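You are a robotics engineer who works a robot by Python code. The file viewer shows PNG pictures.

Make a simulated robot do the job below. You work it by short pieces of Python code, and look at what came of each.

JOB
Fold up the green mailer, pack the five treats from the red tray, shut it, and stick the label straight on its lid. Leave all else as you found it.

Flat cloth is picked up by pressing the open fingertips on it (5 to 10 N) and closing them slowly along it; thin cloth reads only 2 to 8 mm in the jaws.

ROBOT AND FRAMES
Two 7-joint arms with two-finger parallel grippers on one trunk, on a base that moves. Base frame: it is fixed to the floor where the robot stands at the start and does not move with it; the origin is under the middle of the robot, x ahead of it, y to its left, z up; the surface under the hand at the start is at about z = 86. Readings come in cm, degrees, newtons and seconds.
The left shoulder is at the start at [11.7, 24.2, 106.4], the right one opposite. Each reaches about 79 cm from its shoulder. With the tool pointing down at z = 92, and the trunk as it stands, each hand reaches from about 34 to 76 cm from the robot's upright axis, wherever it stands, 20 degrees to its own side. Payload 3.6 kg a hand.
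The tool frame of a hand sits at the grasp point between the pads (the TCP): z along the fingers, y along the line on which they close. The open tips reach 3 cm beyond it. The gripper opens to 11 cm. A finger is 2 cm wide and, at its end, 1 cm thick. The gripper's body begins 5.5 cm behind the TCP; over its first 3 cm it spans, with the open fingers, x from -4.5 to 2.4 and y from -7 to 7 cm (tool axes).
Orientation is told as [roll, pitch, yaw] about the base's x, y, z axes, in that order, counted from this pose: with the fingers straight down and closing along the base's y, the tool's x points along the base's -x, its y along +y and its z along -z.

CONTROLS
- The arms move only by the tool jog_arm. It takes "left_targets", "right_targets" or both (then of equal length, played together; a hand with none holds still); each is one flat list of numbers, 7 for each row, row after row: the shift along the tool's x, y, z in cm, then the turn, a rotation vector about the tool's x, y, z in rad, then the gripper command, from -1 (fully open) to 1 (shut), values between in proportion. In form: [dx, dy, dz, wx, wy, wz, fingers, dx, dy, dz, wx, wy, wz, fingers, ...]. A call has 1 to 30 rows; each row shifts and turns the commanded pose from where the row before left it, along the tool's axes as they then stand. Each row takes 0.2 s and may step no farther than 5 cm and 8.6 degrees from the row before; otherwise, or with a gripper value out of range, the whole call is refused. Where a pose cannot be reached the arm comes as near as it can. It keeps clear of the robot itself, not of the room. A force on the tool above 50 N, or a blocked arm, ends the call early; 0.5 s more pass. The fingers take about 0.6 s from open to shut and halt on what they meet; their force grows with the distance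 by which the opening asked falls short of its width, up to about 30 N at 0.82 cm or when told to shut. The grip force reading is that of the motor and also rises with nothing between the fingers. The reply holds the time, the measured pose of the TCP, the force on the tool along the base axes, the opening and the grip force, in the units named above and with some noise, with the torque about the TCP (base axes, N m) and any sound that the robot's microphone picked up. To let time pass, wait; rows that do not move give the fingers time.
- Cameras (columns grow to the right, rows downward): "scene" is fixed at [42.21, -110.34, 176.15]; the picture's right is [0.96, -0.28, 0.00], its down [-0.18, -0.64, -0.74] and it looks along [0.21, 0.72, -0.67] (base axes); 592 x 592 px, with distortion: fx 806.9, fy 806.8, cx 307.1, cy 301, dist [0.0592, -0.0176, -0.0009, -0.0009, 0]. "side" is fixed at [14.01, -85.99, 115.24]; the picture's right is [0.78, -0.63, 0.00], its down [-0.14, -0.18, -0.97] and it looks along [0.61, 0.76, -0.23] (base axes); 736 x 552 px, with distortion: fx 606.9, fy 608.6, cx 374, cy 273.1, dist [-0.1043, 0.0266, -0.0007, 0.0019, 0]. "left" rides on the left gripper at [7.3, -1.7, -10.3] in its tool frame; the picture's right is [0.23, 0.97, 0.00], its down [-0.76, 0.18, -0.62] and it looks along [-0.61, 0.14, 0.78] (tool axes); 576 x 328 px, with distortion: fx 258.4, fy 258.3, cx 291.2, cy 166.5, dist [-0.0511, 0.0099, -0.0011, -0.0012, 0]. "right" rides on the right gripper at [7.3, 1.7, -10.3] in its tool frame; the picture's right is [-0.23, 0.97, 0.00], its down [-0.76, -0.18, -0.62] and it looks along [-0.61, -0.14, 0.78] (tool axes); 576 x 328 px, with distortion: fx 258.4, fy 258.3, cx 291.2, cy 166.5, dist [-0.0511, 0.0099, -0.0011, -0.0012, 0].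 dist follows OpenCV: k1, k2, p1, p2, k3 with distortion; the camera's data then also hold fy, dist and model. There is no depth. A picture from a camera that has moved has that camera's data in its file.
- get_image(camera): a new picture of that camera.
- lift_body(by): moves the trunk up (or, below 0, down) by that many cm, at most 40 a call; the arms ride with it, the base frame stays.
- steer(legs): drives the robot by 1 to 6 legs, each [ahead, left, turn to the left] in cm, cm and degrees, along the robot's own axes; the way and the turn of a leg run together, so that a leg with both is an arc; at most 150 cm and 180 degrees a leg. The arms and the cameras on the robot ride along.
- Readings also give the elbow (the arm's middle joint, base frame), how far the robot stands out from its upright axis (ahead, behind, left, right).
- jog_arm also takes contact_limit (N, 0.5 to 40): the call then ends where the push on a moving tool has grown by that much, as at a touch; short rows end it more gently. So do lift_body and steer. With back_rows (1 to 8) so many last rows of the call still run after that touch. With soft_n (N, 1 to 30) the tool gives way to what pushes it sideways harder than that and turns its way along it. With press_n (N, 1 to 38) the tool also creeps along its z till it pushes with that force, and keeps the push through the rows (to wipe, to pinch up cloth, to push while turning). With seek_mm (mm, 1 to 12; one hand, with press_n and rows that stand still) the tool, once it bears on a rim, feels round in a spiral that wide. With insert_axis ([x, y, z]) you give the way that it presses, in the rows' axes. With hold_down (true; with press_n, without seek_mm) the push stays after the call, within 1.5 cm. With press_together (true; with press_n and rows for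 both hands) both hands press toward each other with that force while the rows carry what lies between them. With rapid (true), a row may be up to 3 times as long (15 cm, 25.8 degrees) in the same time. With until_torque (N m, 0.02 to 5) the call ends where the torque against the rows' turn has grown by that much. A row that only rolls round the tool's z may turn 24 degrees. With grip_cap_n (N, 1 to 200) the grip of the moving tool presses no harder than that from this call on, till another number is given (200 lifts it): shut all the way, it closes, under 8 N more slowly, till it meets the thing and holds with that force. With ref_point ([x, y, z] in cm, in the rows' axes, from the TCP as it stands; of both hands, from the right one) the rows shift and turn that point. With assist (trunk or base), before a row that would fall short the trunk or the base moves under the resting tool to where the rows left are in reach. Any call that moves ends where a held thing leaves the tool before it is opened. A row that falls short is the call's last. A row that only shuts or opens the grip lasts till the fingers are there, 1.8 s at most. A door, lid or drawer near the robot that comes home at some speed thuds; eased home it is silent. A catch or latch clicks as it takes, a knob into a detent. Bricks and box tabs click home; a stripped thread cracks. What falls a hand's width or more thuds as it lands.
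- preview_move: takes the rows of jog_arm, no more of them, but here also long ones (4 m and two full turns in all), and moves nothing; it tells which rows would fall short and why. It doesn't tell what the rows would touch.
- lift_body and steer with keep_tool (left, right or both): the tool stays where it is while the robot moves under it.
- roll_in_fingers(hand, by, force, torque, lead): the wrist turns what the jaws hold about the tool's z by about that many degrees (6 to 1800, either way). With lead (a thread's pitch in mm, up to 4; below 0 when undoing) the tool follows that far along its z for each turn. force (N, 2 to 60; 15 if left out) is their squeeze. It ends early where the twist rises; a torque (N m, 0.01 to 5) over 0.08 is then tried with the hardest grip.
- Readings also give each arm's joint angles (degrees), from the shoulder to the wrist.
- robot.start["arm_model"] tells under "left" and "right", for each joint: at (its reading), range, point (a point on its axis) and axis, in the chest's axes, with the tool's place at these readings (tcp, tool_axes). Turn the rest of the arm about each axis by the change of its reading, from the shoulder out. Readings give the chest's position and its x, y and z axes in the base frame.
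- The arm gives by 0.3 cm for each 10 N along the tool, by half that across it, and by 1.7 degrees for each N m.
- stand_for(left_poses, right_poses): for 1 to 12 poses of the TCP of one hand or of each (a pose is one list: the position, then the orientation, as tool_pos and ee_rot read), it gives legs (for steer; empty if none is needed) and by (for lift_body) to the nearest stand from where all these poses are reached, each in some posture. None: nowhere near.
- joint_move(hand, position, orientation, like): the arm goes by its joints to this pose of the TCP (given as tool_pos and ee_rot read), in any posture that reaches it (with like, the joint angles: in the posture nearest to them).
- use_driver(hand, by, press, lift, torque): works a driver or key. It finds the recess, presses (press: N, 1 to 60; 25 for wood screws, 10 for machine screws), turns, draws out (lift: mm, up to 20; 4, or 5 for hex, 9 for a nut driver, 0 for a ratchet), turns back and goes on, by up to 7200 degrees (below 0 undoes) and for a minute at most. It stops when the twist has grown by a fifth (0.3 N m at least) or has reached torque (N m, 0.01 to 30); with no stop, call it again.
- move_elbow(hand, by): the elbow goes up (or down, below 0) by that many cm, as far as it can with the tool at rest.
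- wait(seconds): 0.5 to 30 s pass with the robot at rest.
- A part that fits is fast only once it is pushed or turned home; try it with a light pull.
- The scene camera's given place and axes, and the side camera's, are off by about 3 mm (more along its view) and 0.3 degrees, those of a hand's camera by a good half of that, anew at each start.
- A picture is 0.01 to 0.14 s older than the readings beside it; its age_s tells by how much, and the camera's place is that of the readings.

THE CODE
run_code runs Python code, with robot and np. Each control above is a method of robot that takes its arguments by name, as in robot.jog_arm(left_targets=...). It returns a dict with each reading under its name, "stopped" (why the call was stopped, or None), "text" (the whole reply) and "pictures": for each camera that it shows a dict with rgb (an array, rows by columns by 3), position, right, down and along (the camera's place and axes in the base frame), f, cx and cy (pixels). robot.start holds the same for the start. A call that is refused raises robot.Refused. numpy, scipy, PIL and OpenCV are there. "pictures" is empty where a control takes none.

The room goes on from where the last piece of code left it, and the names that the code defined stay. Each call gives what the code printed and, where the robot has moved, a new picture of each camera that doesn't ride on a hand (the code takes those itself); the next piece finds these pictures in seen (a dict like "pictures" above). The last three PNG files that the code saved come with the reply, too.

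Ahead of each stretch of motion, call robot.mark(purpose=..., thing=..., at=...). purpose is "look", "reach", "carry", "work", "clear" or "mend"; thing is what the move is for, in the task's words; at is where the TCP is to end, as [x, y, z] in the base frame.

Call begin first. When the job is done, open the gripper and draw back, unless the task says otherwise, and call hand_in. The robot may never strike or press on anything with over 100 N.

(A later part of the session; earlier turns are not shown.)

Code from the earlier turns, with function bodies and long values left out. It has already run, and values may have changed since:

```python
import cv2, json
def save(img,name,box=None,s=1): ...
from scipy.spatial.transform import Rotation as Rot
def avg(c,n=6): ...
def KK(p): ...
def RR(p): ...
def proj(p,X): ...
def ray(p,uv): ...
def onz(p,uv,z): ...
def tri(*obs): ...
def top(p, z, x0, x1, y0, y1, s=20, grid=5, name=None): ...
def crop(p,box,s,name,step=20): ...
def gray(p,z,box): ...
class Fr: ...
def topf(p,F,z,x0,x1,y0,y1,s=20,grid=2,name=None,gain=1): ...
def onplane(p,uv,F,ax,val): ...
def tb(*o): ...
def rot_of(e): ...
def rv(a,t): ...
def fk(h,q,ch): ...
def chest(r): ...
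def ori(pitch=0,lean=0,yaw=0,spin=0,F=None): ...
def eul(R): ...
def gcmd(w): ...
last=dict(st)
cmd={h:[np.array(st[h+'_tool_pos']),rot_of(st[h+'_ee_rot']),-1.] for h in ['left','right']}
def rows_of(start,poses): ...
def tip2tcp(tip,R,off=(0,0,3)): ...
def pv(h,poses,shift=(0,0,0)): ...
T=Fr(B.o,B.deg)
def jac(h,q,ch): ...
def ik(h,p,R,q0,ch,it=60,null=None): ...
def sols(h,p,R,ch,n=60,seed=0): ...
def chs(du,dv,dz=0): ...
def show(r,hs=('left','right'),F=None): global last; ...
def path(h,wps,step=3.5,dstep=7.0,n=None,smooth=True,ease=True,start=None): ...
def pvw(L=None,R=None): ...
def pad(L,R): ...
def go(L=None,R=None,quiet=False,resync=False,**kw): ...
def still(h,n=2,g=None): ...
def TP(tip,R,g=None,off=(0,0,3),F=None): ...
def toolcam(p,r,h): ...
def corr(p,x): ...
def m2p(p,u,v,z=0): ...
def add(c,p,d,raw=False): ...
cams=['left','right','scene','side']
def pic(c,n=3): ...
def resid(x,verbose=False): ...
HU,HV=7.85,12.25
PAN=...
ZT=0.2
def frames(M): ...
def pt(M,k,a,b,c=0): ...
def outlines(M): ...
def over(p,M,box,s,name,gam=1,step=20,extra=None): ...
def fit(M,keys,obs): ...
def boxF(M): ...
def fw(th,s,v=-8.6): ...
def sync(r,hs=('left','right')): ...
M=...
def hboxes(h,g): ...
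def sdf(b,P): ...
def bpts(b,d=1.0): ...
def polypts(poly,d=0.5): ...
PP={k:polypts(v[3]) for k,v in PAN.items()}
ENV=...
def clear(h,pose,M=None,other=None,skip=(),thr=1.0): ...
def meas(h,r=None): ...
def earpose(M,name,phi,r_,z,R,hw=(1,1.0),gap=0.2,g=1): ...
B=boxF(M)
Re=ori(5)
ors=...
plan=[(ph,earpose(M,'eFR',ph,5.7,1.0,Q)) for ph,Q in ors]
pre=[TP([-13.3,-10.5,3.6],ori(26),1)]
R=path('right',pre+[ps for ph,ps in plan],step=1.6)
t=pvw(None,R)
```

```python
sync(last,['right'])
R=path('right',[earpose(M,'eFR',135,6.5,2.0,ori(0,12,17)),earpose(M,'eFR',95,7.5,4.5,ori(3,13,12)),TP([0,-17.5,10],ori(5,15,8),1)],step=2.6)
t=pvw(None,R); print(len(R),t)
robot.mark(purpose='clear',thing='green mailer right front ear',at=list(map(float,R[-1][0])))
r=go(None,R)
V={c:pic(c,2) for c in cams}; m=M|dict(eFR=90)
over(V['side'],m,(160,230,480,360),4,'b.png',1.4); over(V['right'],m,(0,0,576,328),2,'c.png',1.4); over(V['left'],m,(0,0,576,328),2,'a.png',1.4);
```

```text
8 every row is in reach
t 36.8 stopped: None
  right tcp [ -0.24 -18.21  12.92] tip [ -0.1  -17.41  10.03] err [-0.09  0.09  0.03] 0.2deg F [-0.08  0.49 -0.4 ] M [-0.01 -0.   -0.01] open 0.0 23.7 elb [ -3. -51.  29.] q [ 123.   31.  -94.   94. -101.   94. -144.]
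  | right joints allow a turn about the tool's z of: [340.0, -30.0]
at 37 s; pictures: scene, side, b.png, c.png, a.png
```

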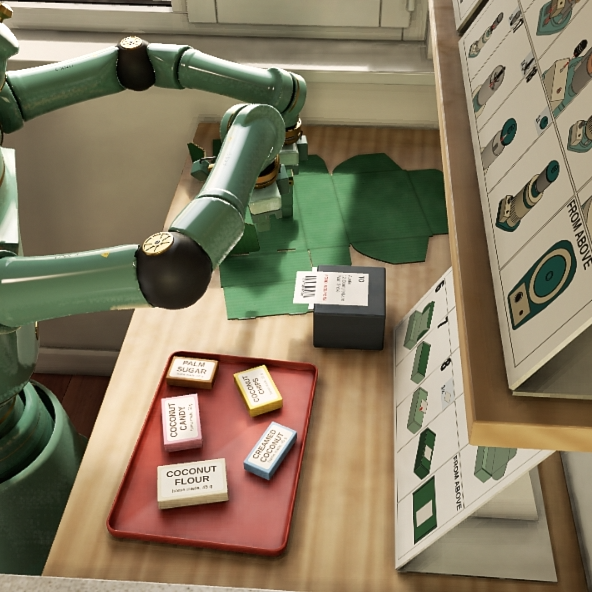

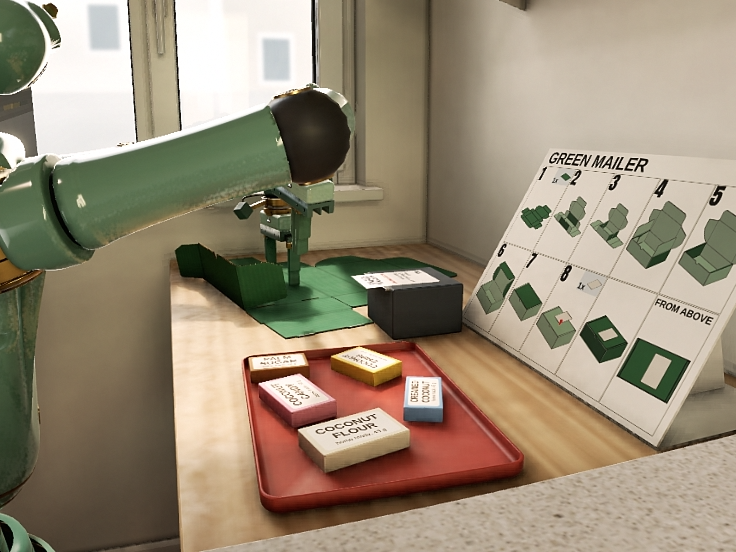

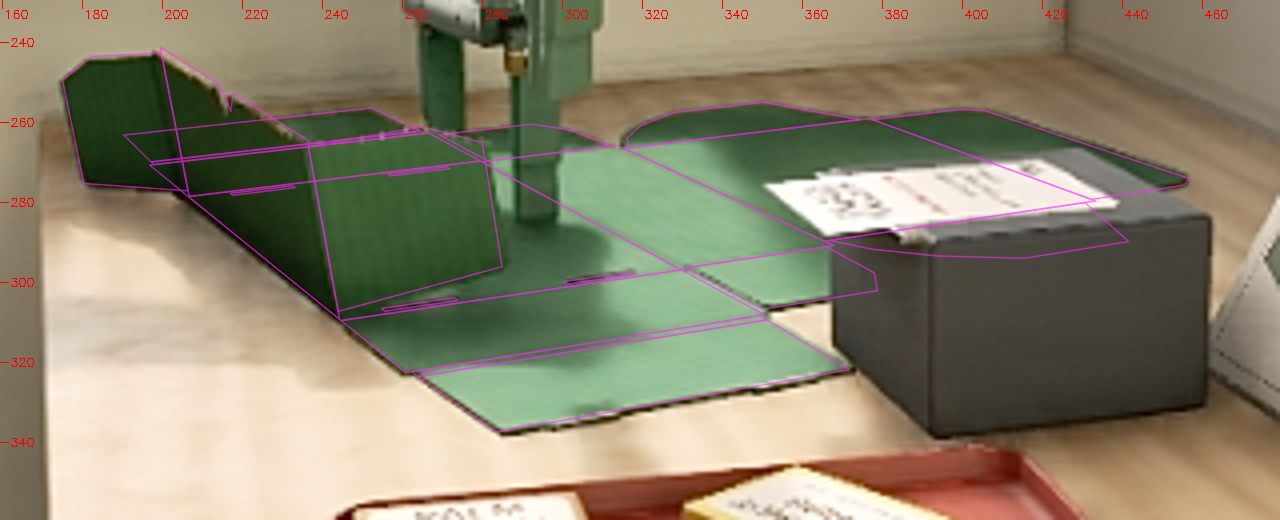

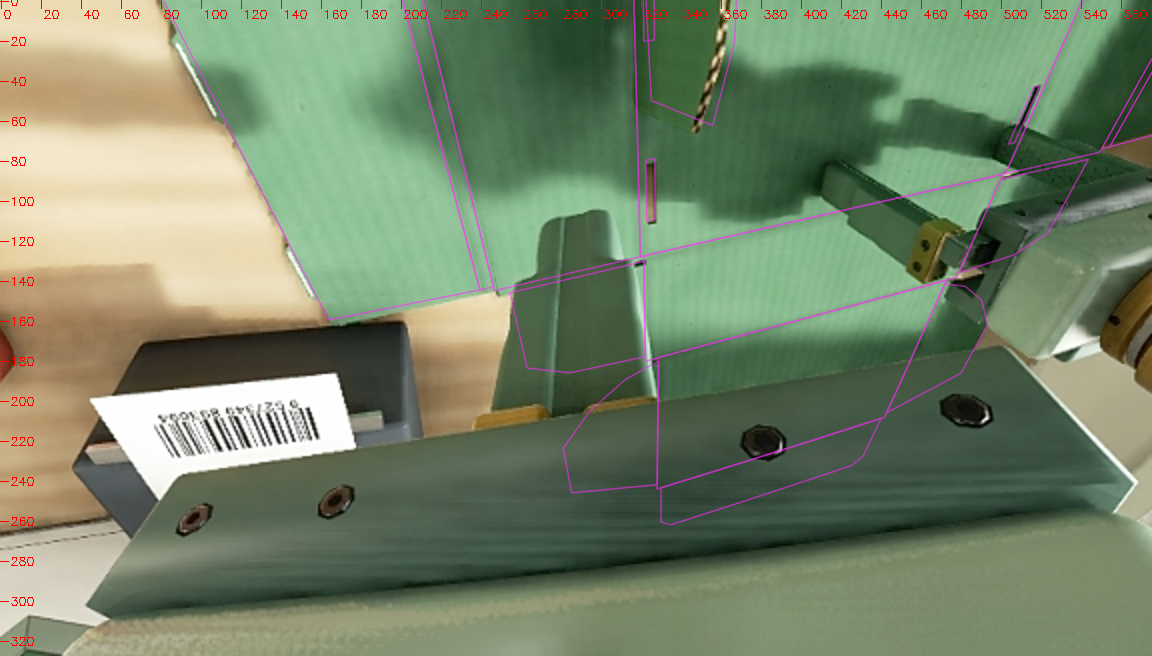

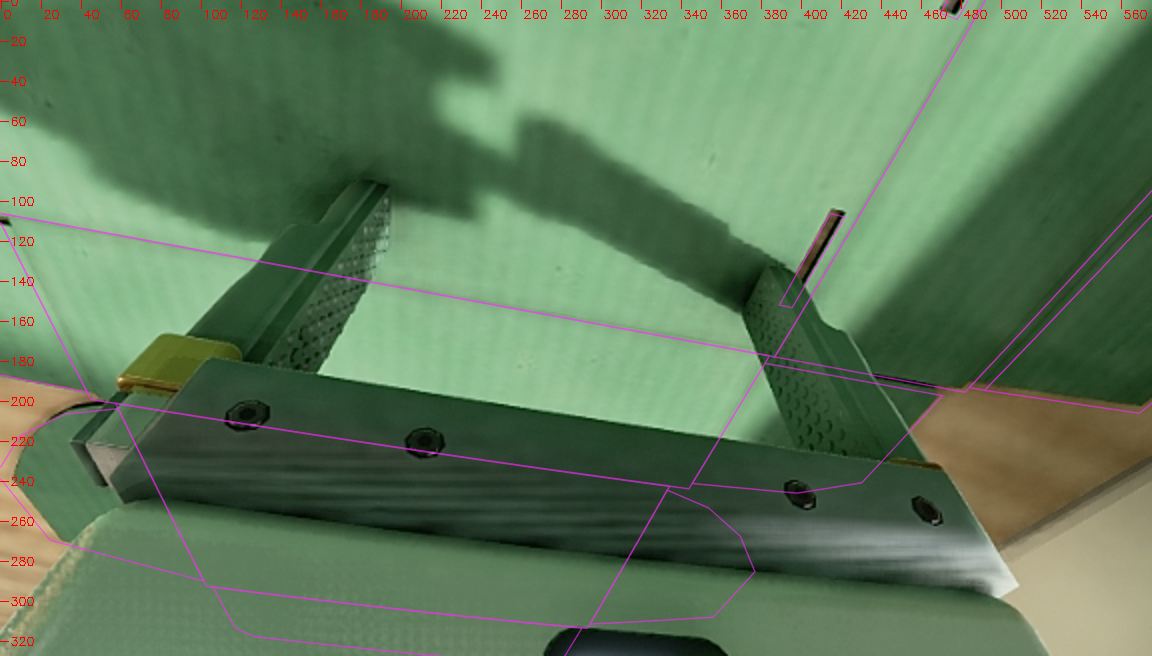

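```python
M['eFR']=86
def along(M,k,a,b,c=0): return pt(M,k,a,b,c)
RL=ori(5,0,0,-90)
mid=B.l(pt(M,'F',1.0,-3.2,-0.1)); print(mid)
tipL=np.array([mid[0]+0.05,3.2,0.55])
zL=B.R.T@RL[:,2]
sync(last,['right'])
r0=robot.wait(seconds=0.5) if False else None
cmd['left'][0]=B.w([5.44,4.9,3.24-0.55]); cmd['left'][1]=ori()
L=path('left',[TP([4.5,5,4],ori(0,0,-8),-0.8),TP([-1,4.4,10],ori(3,0,0,-55),gcmd(6)),TP(tipL-9.0*zL,RL,gcmd(4)),TP(tipL-4*zL,RL,gcmd(3.5)),TP(tipL-0.8*zL,RL,gcmd(3.0))],step=2.6,dstep=7.3)
R=path('right',[TP([4,-22,17],ori(0,45,0,F=T),1,F=T)],n=len(L))
print([clear('left',q,M,r_,thr=.4) for q,r_ in zip(L,R)][2:])
t=pvw(L,R); print(len(L),t)
if t.startswith('every'):
    robot.mark(purpose='reach',thing='green mailer front wall',at=list(map(float,L[-1][0])))
    r=go(L,R)
    V={c:pic(c,2) for c in cams}; m=M
    over(V['side'],m,(160,230,480,360),4,'b.png',1.4); over(V['right'],m,(0,0,576,328),2,'c.png',1.4); over(V['left'],m,(0,0,576,328),2,'a.png',1.4);
```

```text
[-8.07  3.2   1.08]
[{}, {}, {}, {}, {}, {}, {}, {}, {}, {}, {}, {}, {}, {}, {}, {}, {}]
19 every row is in reach
t 41.9 stopped: None
  left tcp [-8.29  3.18  3.8 ] tip [-8.04  3.19  0.81] err [ 0.07 -0.02 -0.54] 0.3deg F [-0.46 -0.28  0.4 ] M [-0.02 -0.01 -0.03] open 3.03 0.1 elb [-30.  23.  18.] q [ 100.   36.  -78.  110.  125. -121.   14.]
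  right tcp [ -0.43 -25.38  18.98] tip [ -0.01 -23.31  16.85] err [ 0.   -0.11 -0.04] 0.6deg F [-0.45 -0.98 -0.4 ] M [ 0.02 -0.01  0.01] open 0.0 23.3 elb [ -7. -63.  23.] q [ 114.   56.  -77.  108.  -89.   76. -128.]
  | left joints allow a turn about the tool's z of: [210.0, -200.0]
  | right joints allow a turn about the tool's z of: [300.0, -40.0]
at 42 s; pictures: scene, side, b.png, c.png, a.png
```

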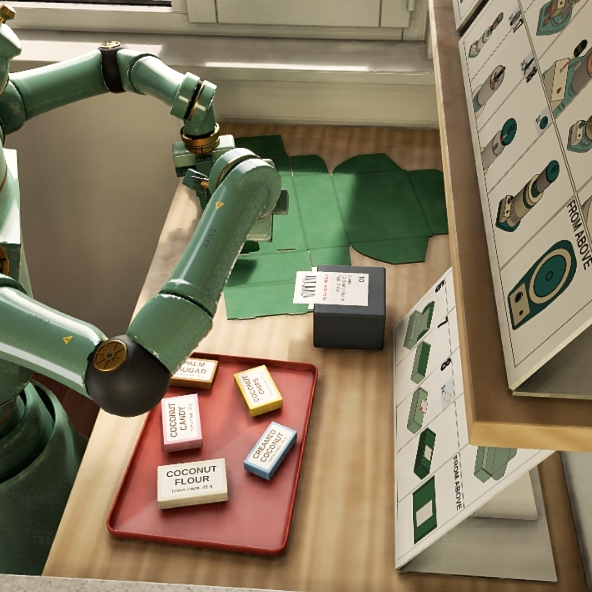

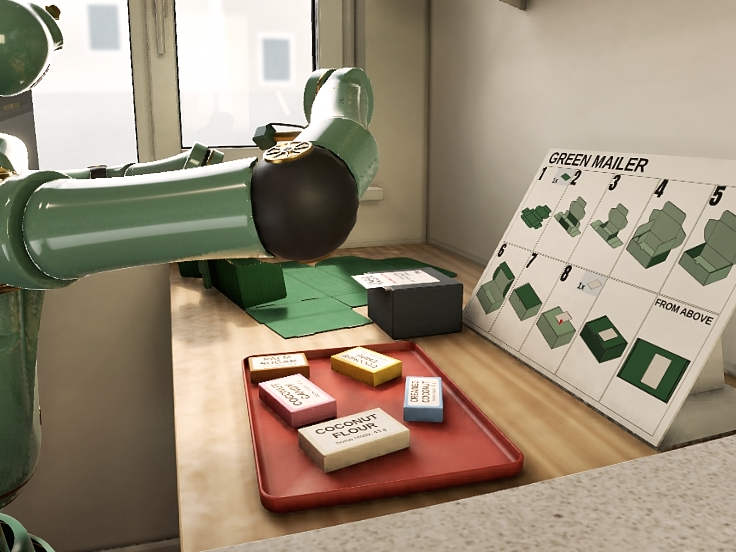

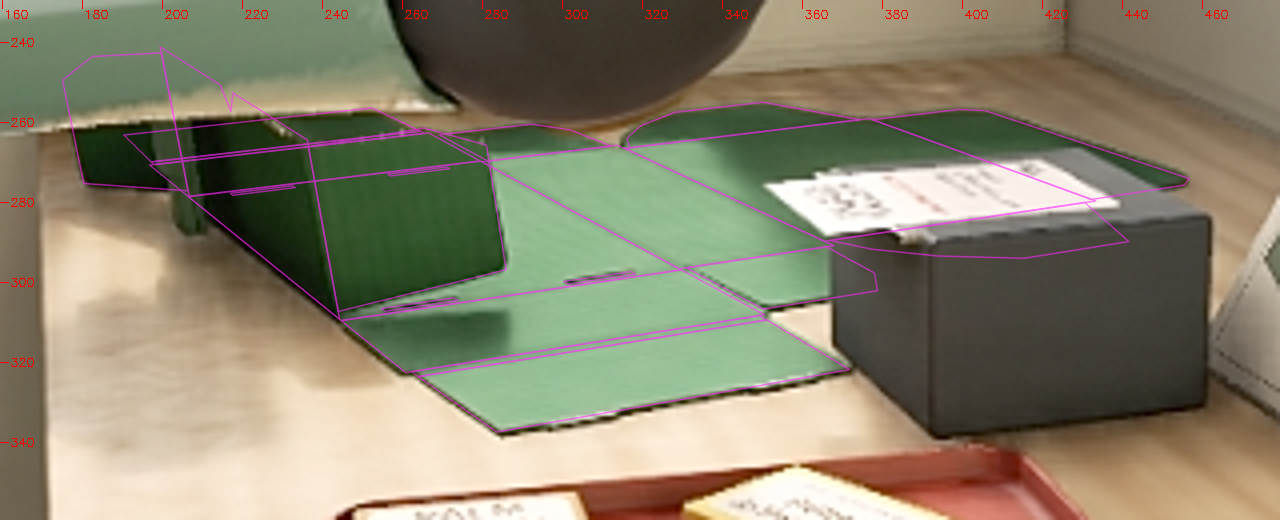

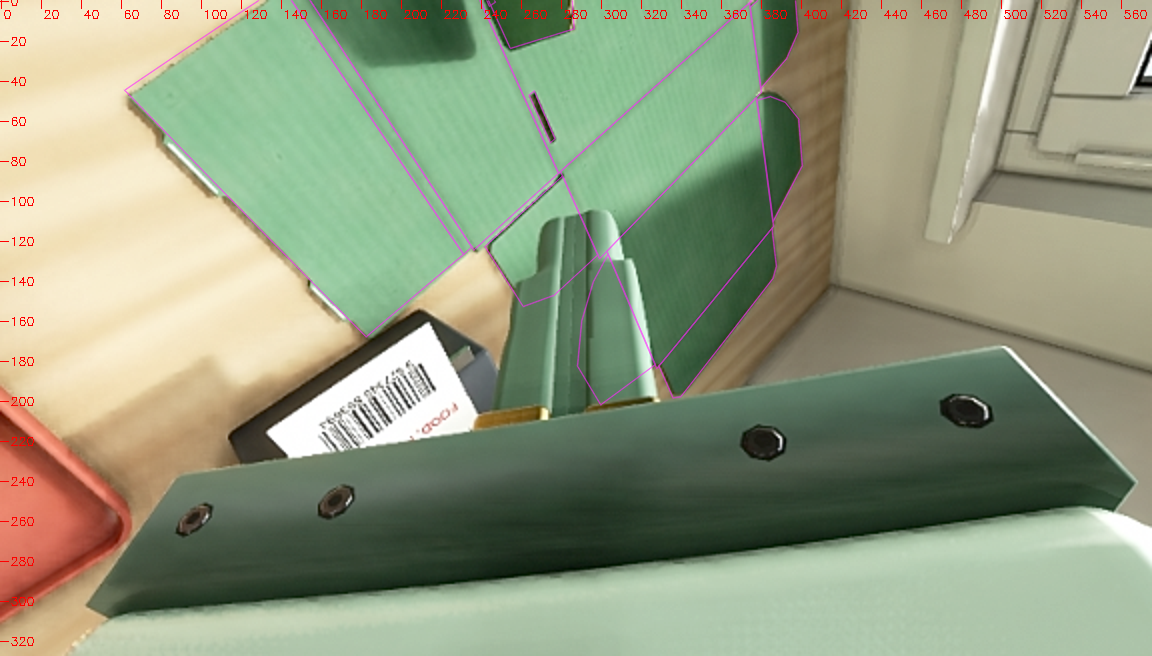

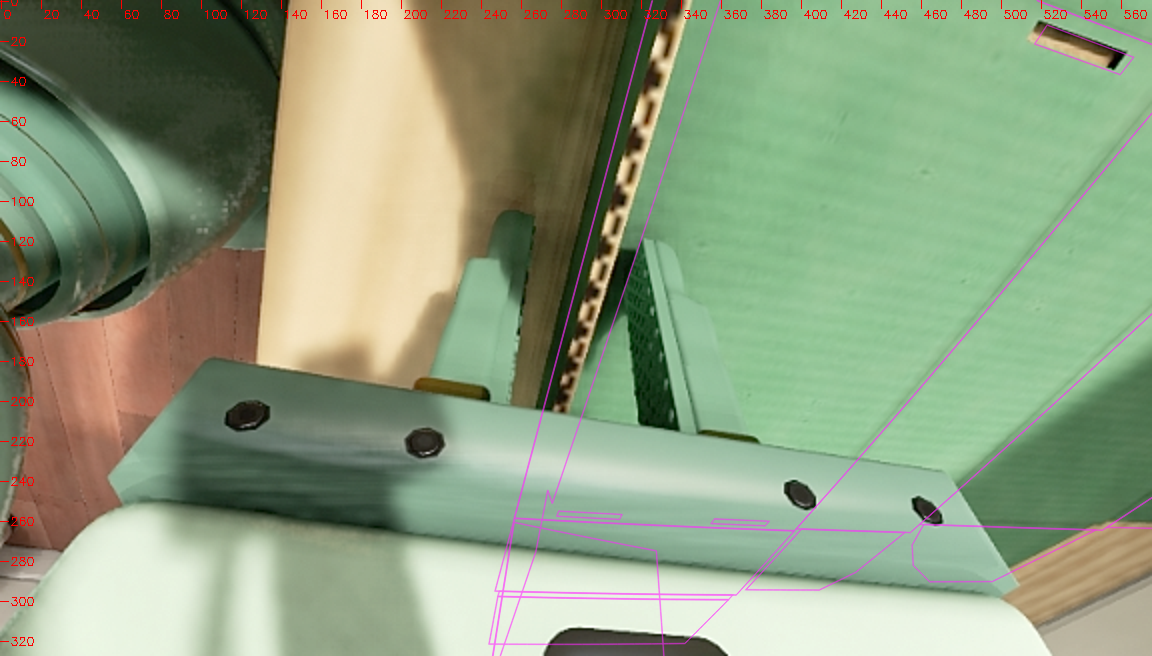

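```python
def sync(r,hs=('left','right')):
    for h in hs:
        R=rot_of(r[h+'_ee_rot']); F=np.array(r[h+'_force']); p=np.array(r[h+'_tool_pos'])
        if np.linalg.norm(F)>2:
            Fa=R[:,2]*(F@R[:,2]); p=p-Fa*0.05-(F-Fa)*0.02
        cmd[h][0]=p; cmd[h][1]=R
sync(last)
robot.mark(purpose='reach',thing='green mailer front wall',at=list(map(float,TP([-8.05,3.2,0.15],RL)[0])))
L=[TP([-8.08,3.2,0.5],RL,gcmd(1.8)),TP([-8.06,3.2,0.15],RL,gcmd(1.0)),TP([-8.05,3.2,-0.15],RL,gcmd(0.9)),TP([-8.05,3.2,-0.15],RL,1),TP([-8.05,3.2,-0.15],RL,1)]
r=go(L)
over(pic('left',2),M,(0,0,576,328),2,'a.png',1.4);
```

```text
t 43.5 stopped: None
  left tcp [-8.31  3.3   3.08] tip [-8.05  3.32  0.09] err [0.   0.1  0.24] 0.3deg F [0.97 0.26 7.2 ] M [ 0.08 -0.07  0.04] open 0.25 30.5 elb [-30.  23.  18.] q [  99.   36.  -78.  110.  124. -120.   14.]
  | left joints allow a turn about the tool's z of: [210.0, -200.0]
at 44 s; pictures: scene, side, a.png
```

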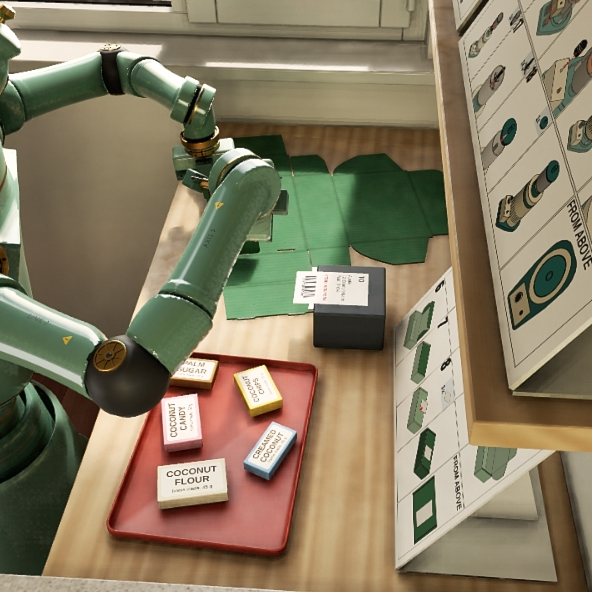

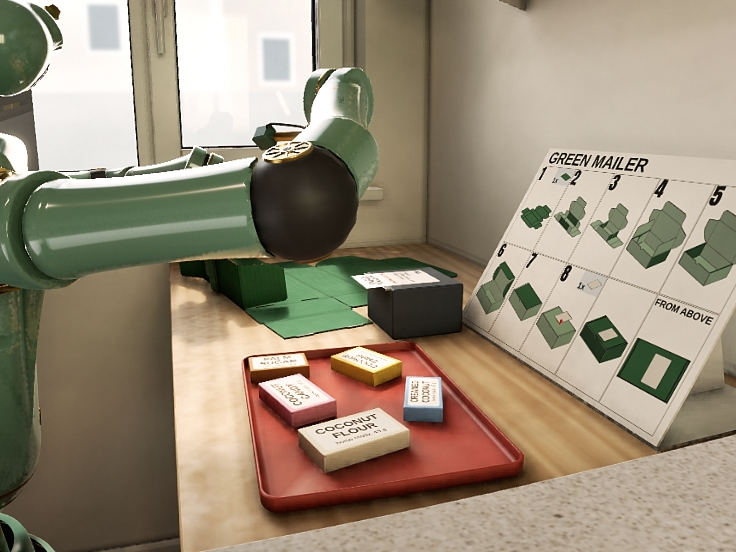

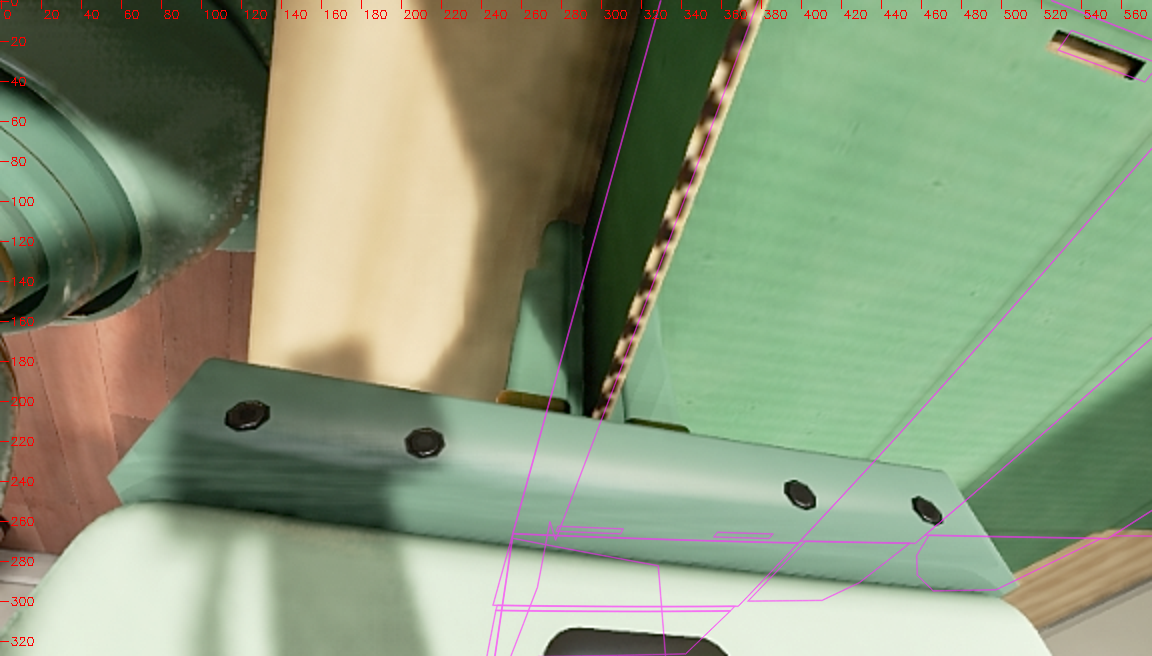

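```python
M['u']-=0.13; M['F']=85; B=boxF(M)
def grasp_of(h,M,k='base'):
    o,Q=frames(M)[k]; p,R,g=meas(h); return (Q.T@(p-o),Q.T@R)
def held(G,M,k='base',g=1):
    o,Q=frames(M)[k]; return (o+Q@G[0],Q@G[1],g)
GL=grasp_of('left',M); print(GL)
ms=[M|dict(u=-2,v=1,yaw=10,z=1.5,roll=-3),M|dict(u=-9,v=2.3,yaw=5,z=3.6,roll=-9),M|dict(u=-13,v=3,yaw=2,z=6.5,roll=-18)]
L=path('left',[held(GL,m) for m in ms],step=1.6,dstep=3)
print([clear('right',meas('right'),m,held(GL,m)) for m in ms],[clear('left',held(GL,m)) for m in ms])
t=pvw(L); print(len(L),t)
if t.startswith('every'):
    robot.mark(purpose='work',thing='green mailer',at=list(map(float,L[-1][0])))
    r=go(L); M=ms[-1]
    V={c:pic(c,2) for c in cams}; m=M
    over(V['side'],m,(100,200,480,380),3.4,'b.png',1.4); over(V['right'],m,(0,0,576,328),2,'c.png',1.4); over(V['scene'],m,(100,80,470,360),3.4,'a.png',1.4);
```

```text
(array([-8.18,  3.28,  2.98]), array([[-0.  ,  1.  ,  0.09],
       [ 1.  ,  0.  ,  0.  ],
       [ 0.  ,  0.09, -1.  ]]))
[{}, {}, {}] [{}, {}, {}]
11 every row is in reach
t 45.3 stopped: stopped in row 7 (left hand): the arm was blocked (forearm on something outside); the commanded pose is now the measured one
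  left tcp [-13.55   6.26   5.71] tip [-13.31   5.9    2.74] err [ 5.7  -3.59 -2.71] 12.2deg F [-0.18 -0.74 -0.7 ] M [ 0.14 -0.02 -0.04] open 0.25 30.6 elb [-37.  27.  18.] q [  98.   50.  -72.  122.  130. -116.    8.]
  | left joints allow a turn about the tool's z of: [210.0, -200.0]
  | the left forearm leant on something, up to 13 N
  | stops so far: 1
  | stopped in row 7 (left hand): the arm was blocked (forearm on something outside); the commanded pose is now the measured one
at 45 s; pictures: scene, side, b.png, c.png, a.png
```

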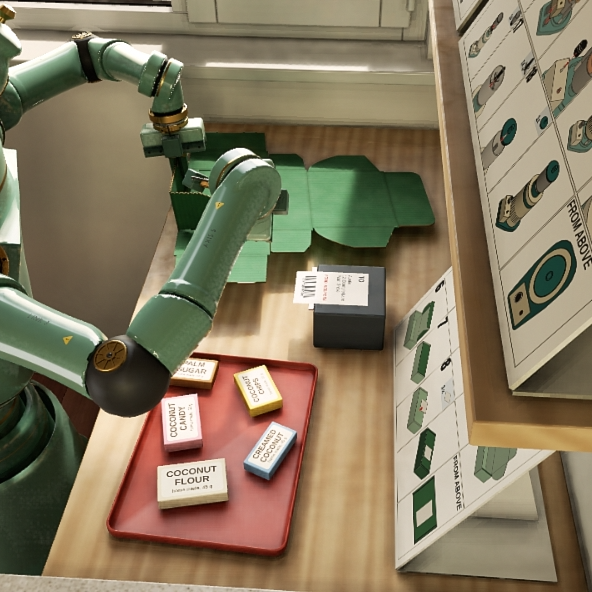

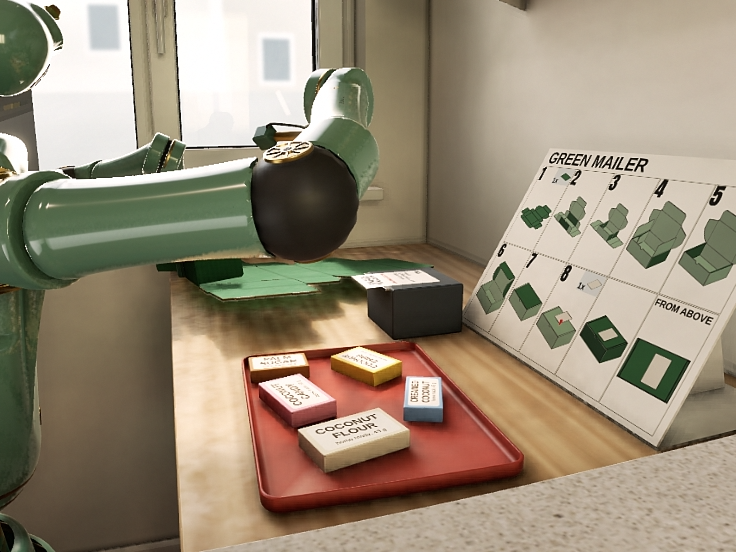

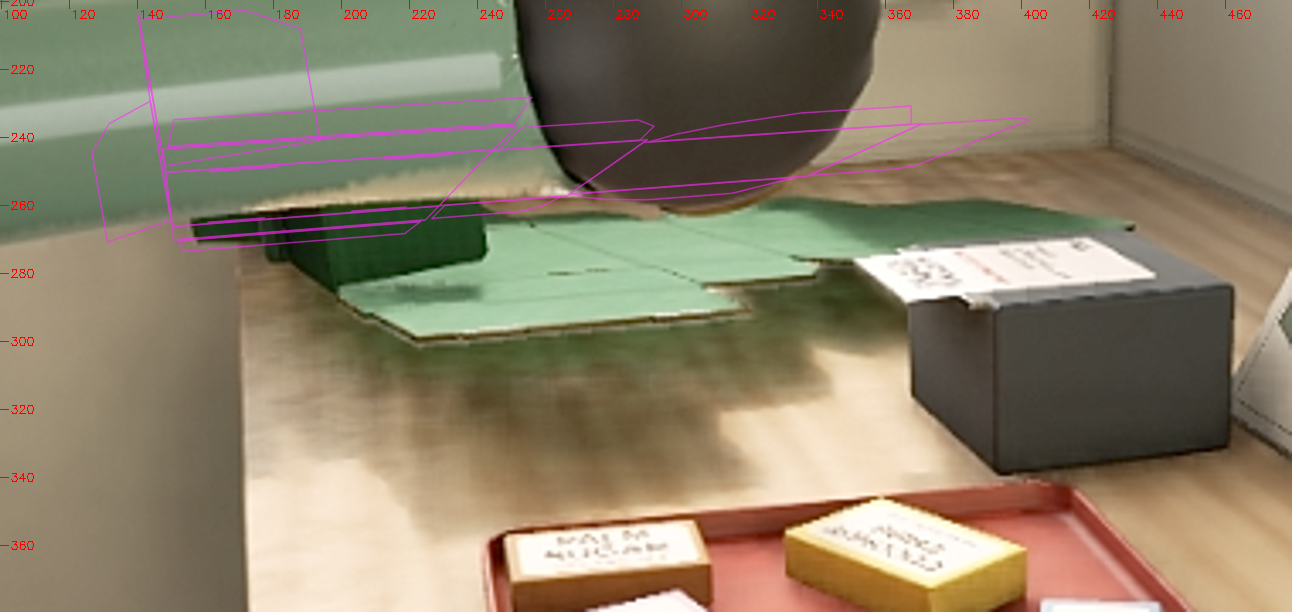

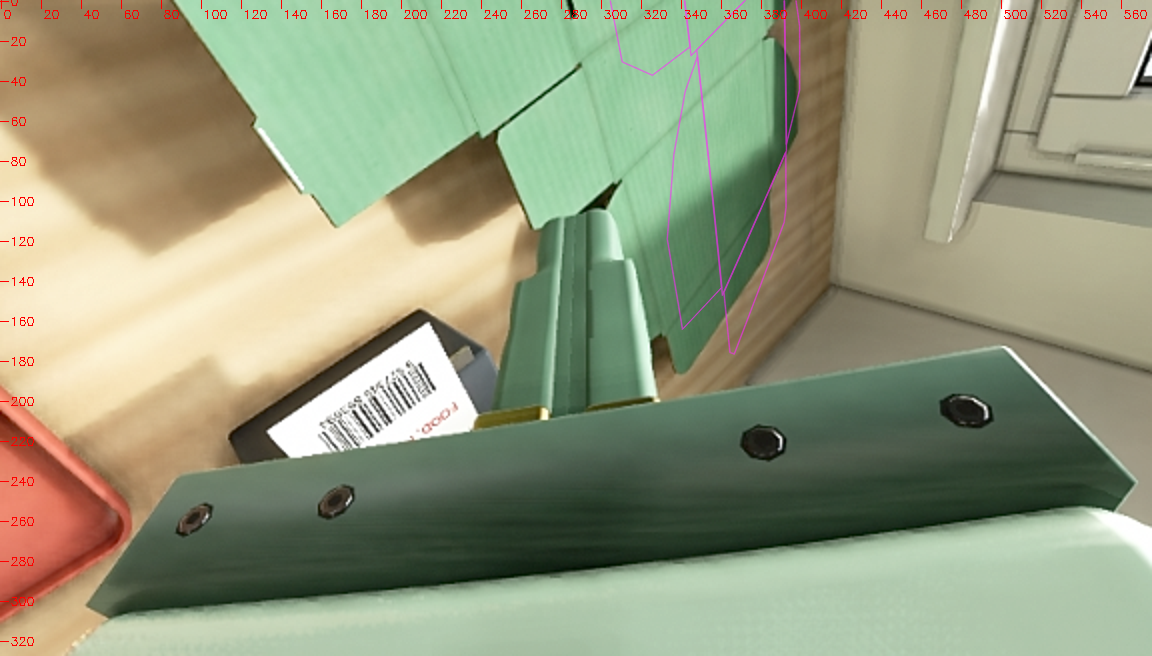

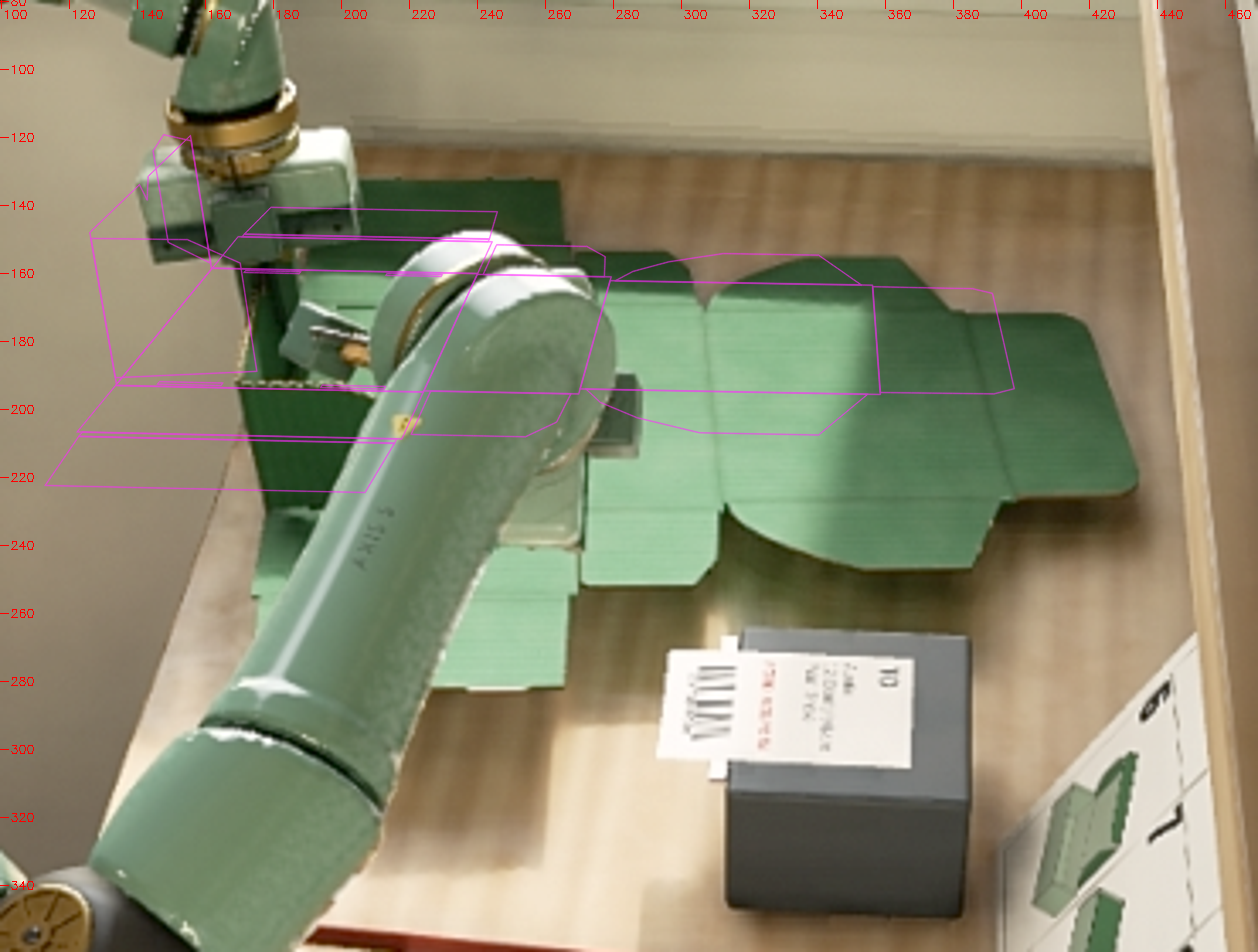

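```python
robot.mark(purpose='mend',thing='green mailer',at=list(map(float,last['left_tool_pos'])))
r=robot.steer(legs=[[-2.3,-7.0,0]],keep_tool='both'); sync(r); show(r); print(T.l([r['robot x, y, heading'][0],r['robot x, y, heading'][1],86]), r['chest position'], r['trunk travel left (down, up)'])
def Mfrom(G,h,M):
    p,R,_=meas(h); Q=R@G[1].T; o=p-Q@G[0]; y,pi,ro=Rot.from_matrix(T.R.T@Q).as_euler('ZYX',degrees=True); l=T.l(o)
    return M|dict(u=l[0],v=l[1],z=l[2]-ZT,yaw=y,pitch=pi,roll=ro)
M=Mfrom(GL,'left',M); print({k:round(float(M[k]),1) for k in ['u','v','z','yaw','pitch','roll']})
V={c:pic(c,2) for c in cams}; m=M
over(V['side'],m,(100,200,480,380),3.4,'b.png',1.4); over(V['right'],m,(0,0,576,328),2,'c.png',1.4); over(V['scene'],m,(100,80,470,360),3.4,'a.png',1.4);
```

```text
t 47.6 stopped: None
  left tcp [-13.65   6.33   5.55] tip [-13.4    5.96   2.58] err [0. 0. 0.] 0.0deg F [-0.38 -0.16 -0.5 ] M [ 0.13 -0.05  0.  ] open 0.25 30.4 elb [-41.  21.  18.] q [  95.   59.  -68.  117.  131. -117.   -6.]
  right tcp [ -0.23 -25.35  18.99] tip [  0.18 -23.28  16.85] err [0. 0. 0.] 0.0deg F [0.63 0.51 0.2 ] M [-0.04  0.   -0.01] open 0.0 23.3 elb [ -4. -64.  24.] q [ 114.   44.  -78.  102.  -93.   73. -121.]
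  | the left forearm leant on something, up to 5 N
  | stops so far: 1
[-52.32 -35.46   0.  ] [15.85, -3.53, 106.87] [-18.2, 58.1]
{'u': -6.6, 'v': 1.7, 'z': 2.9, 'yaw': 6.8, 'pitch': -0.1, 'roll': -6.9}
at 48 s; pictures: scene, side, b.png, c.png, a.png
```

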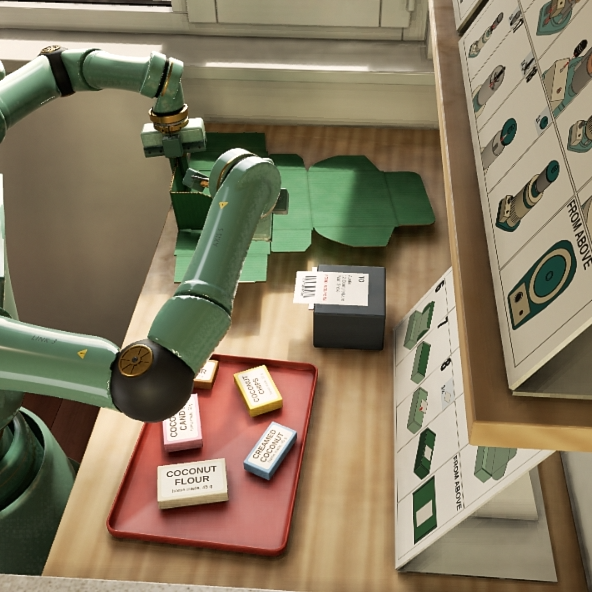

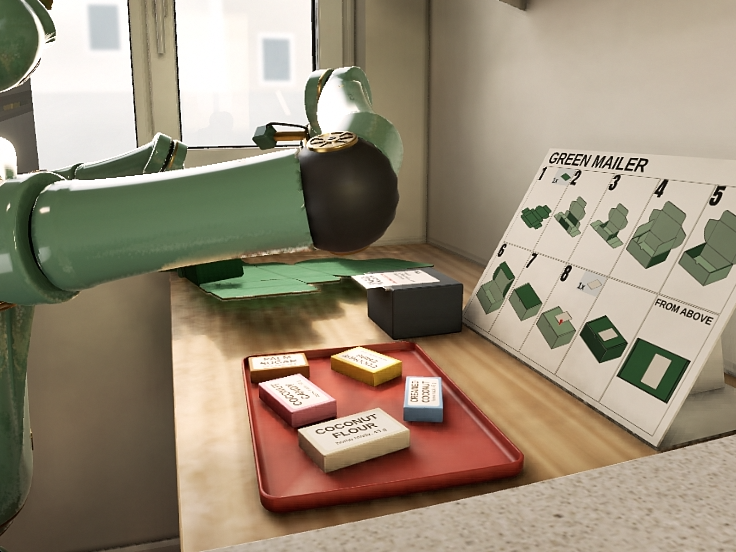

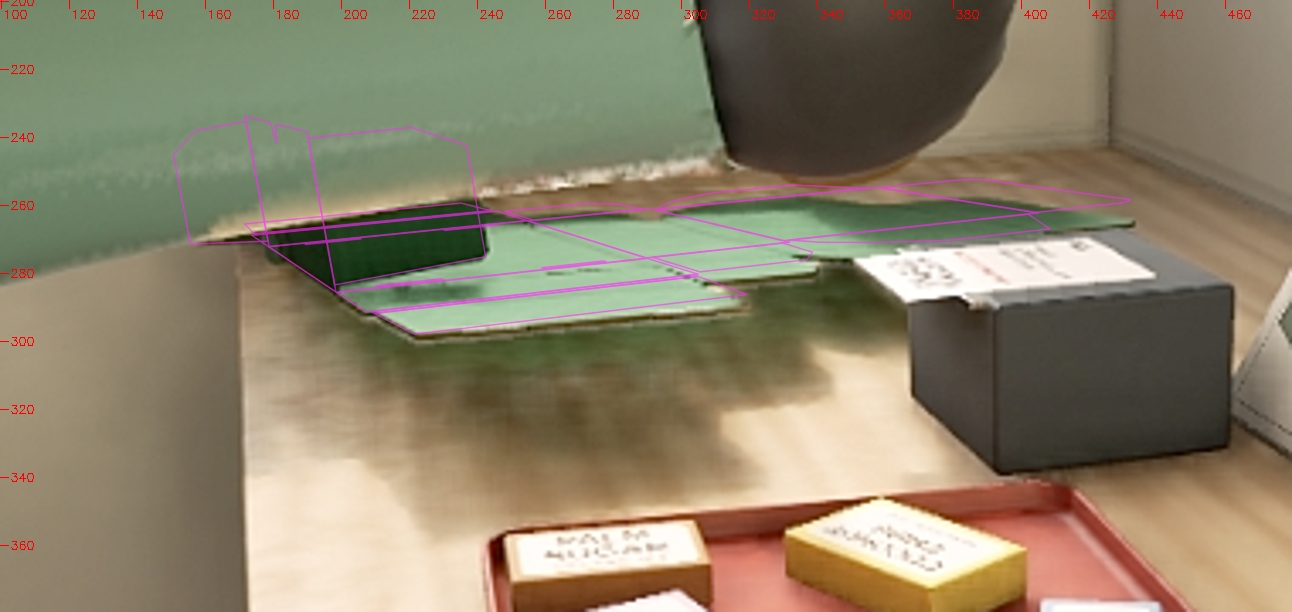

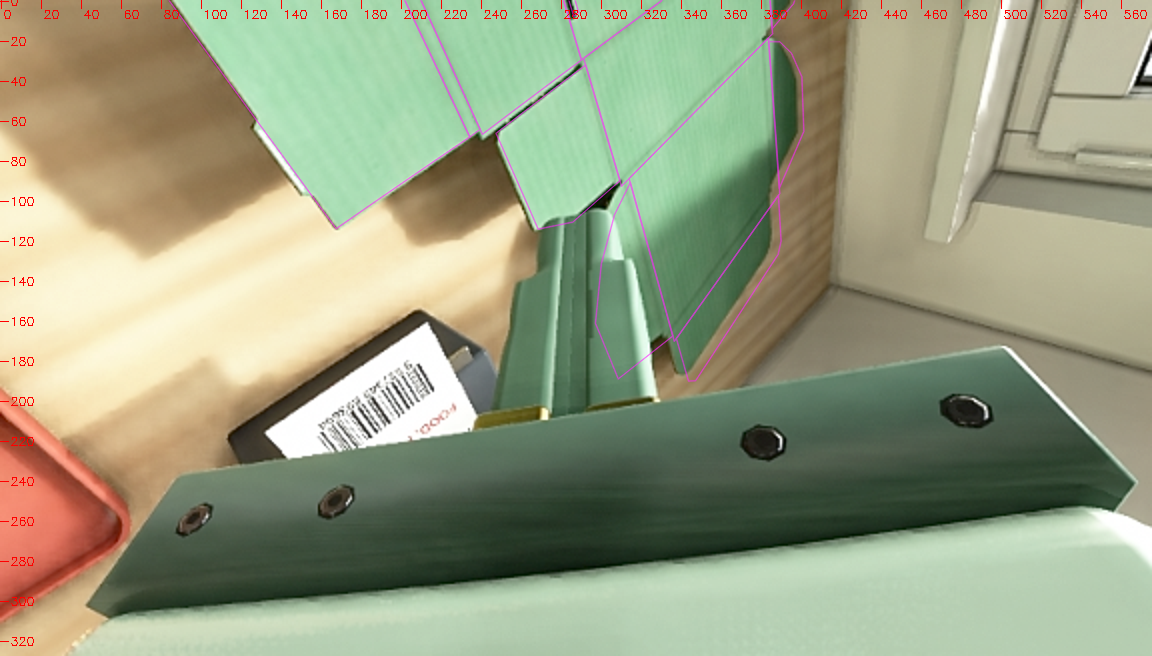

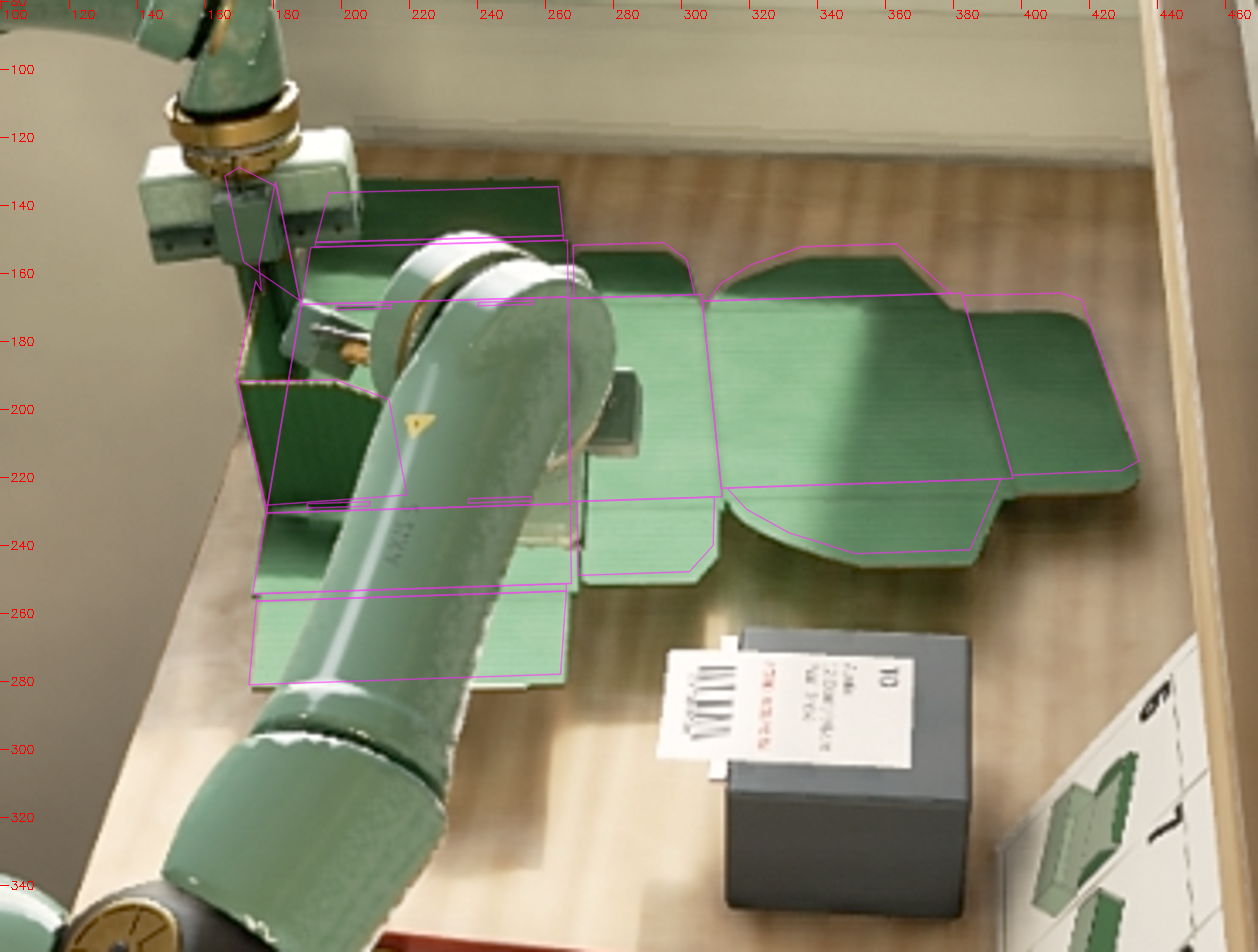

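```python
ENV2={k:ENV[k] for k in ['sill','wall','window','table','disp']}
ENV2['shelf']=np.array([[24,48],[-98,35],[52,95]])
def armcheck(h,poses):
    q=np.array(last[h+'_joint angles'],float); ch=chest(last); worst=(99,None); E=[]; emax=0
    for p,R,g in poses:
        q,e,pts=ik(h,p,R,q,ch,15); P=T.l(pts); E.append(P[3]); emax=max(emax,e)
        seg=np.vstack([np.linspace(P[1],P[3],8),np.linspace(P[3],P[5],8)])
        for k,b in ENV2.items():
            d=sdf(b,seg).min()-6
            if d<worst[0]: worst=(round(float(d),1),k)
        d=(((seg-[25.8,0,0])@np.array([-0.877,0,0.48]))[(seg[:,1]<-23)&(seg[:,2]<33)])
        if len(d) and d.min()-6<worst[0]: worst=(round(float(d.min()-6),1),'sheet')
    E=np.array(E)
    return '%s elbow %s..%s clear %s ikerr %.3f q %s'%(h,E.min(0).round(),E.max(0).round(),worst,emax,q.round())
ms=[M|dict(u=-13,v=3,yaw=2,z=6.5,roll=-18,pitch=0)]
L=path('left',[held(GL,m) for m in ms],step=1.6,dstep=3)
print(armcheck('left',L))
t=pvw(L); print(len(L),t)
if t.startswith('every'):
    robot.mark(purpose='work',thing='green mailer',at=list(map(float,L[-1][0])))
    r=go(L); M=Mfrom(GL,'left',M)
    V={c:pic(c,2) for c in cams}; m=M|dict(pitch=2,K=1)
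    over(V['side'],m,(100,200,480,380),3.4,'b.png',1.4); over(V['right'],m,(0,0,576,328),2,'c.png',1.4); over(V['scene'],m,(100,80,470,360),3.4,'a.png',1.4);
```

```text
left elbow [-49.  21.  18.]..[-42.  22.  19.] clear (3.7, 'sill') ikerr 0.000 q [  91.   74.  -61.  121.  144. -112.  -22.]
6 every row is in reach
t 49.3 stopped: None
  left tcp [-19.18   9.83   8.45] tip [-19.06   8.9    5.6 ] err [ 0.08 -0.02  0.03] 0.3deg F [-0.38 -0.16 -0.3 ] M [ 0.2  -0.03 -0.06] open 0.25 29.8 elb [-50.  22.  19.] q [  92.   74.  -61.  121.  144. -112.  -22.]
  | left joints allow a turn about the tool's z of: [180.0, -200.0]
  | stops so far: 1
at 49 s; pictures: scene, side, b.png, c.png, a.png
```

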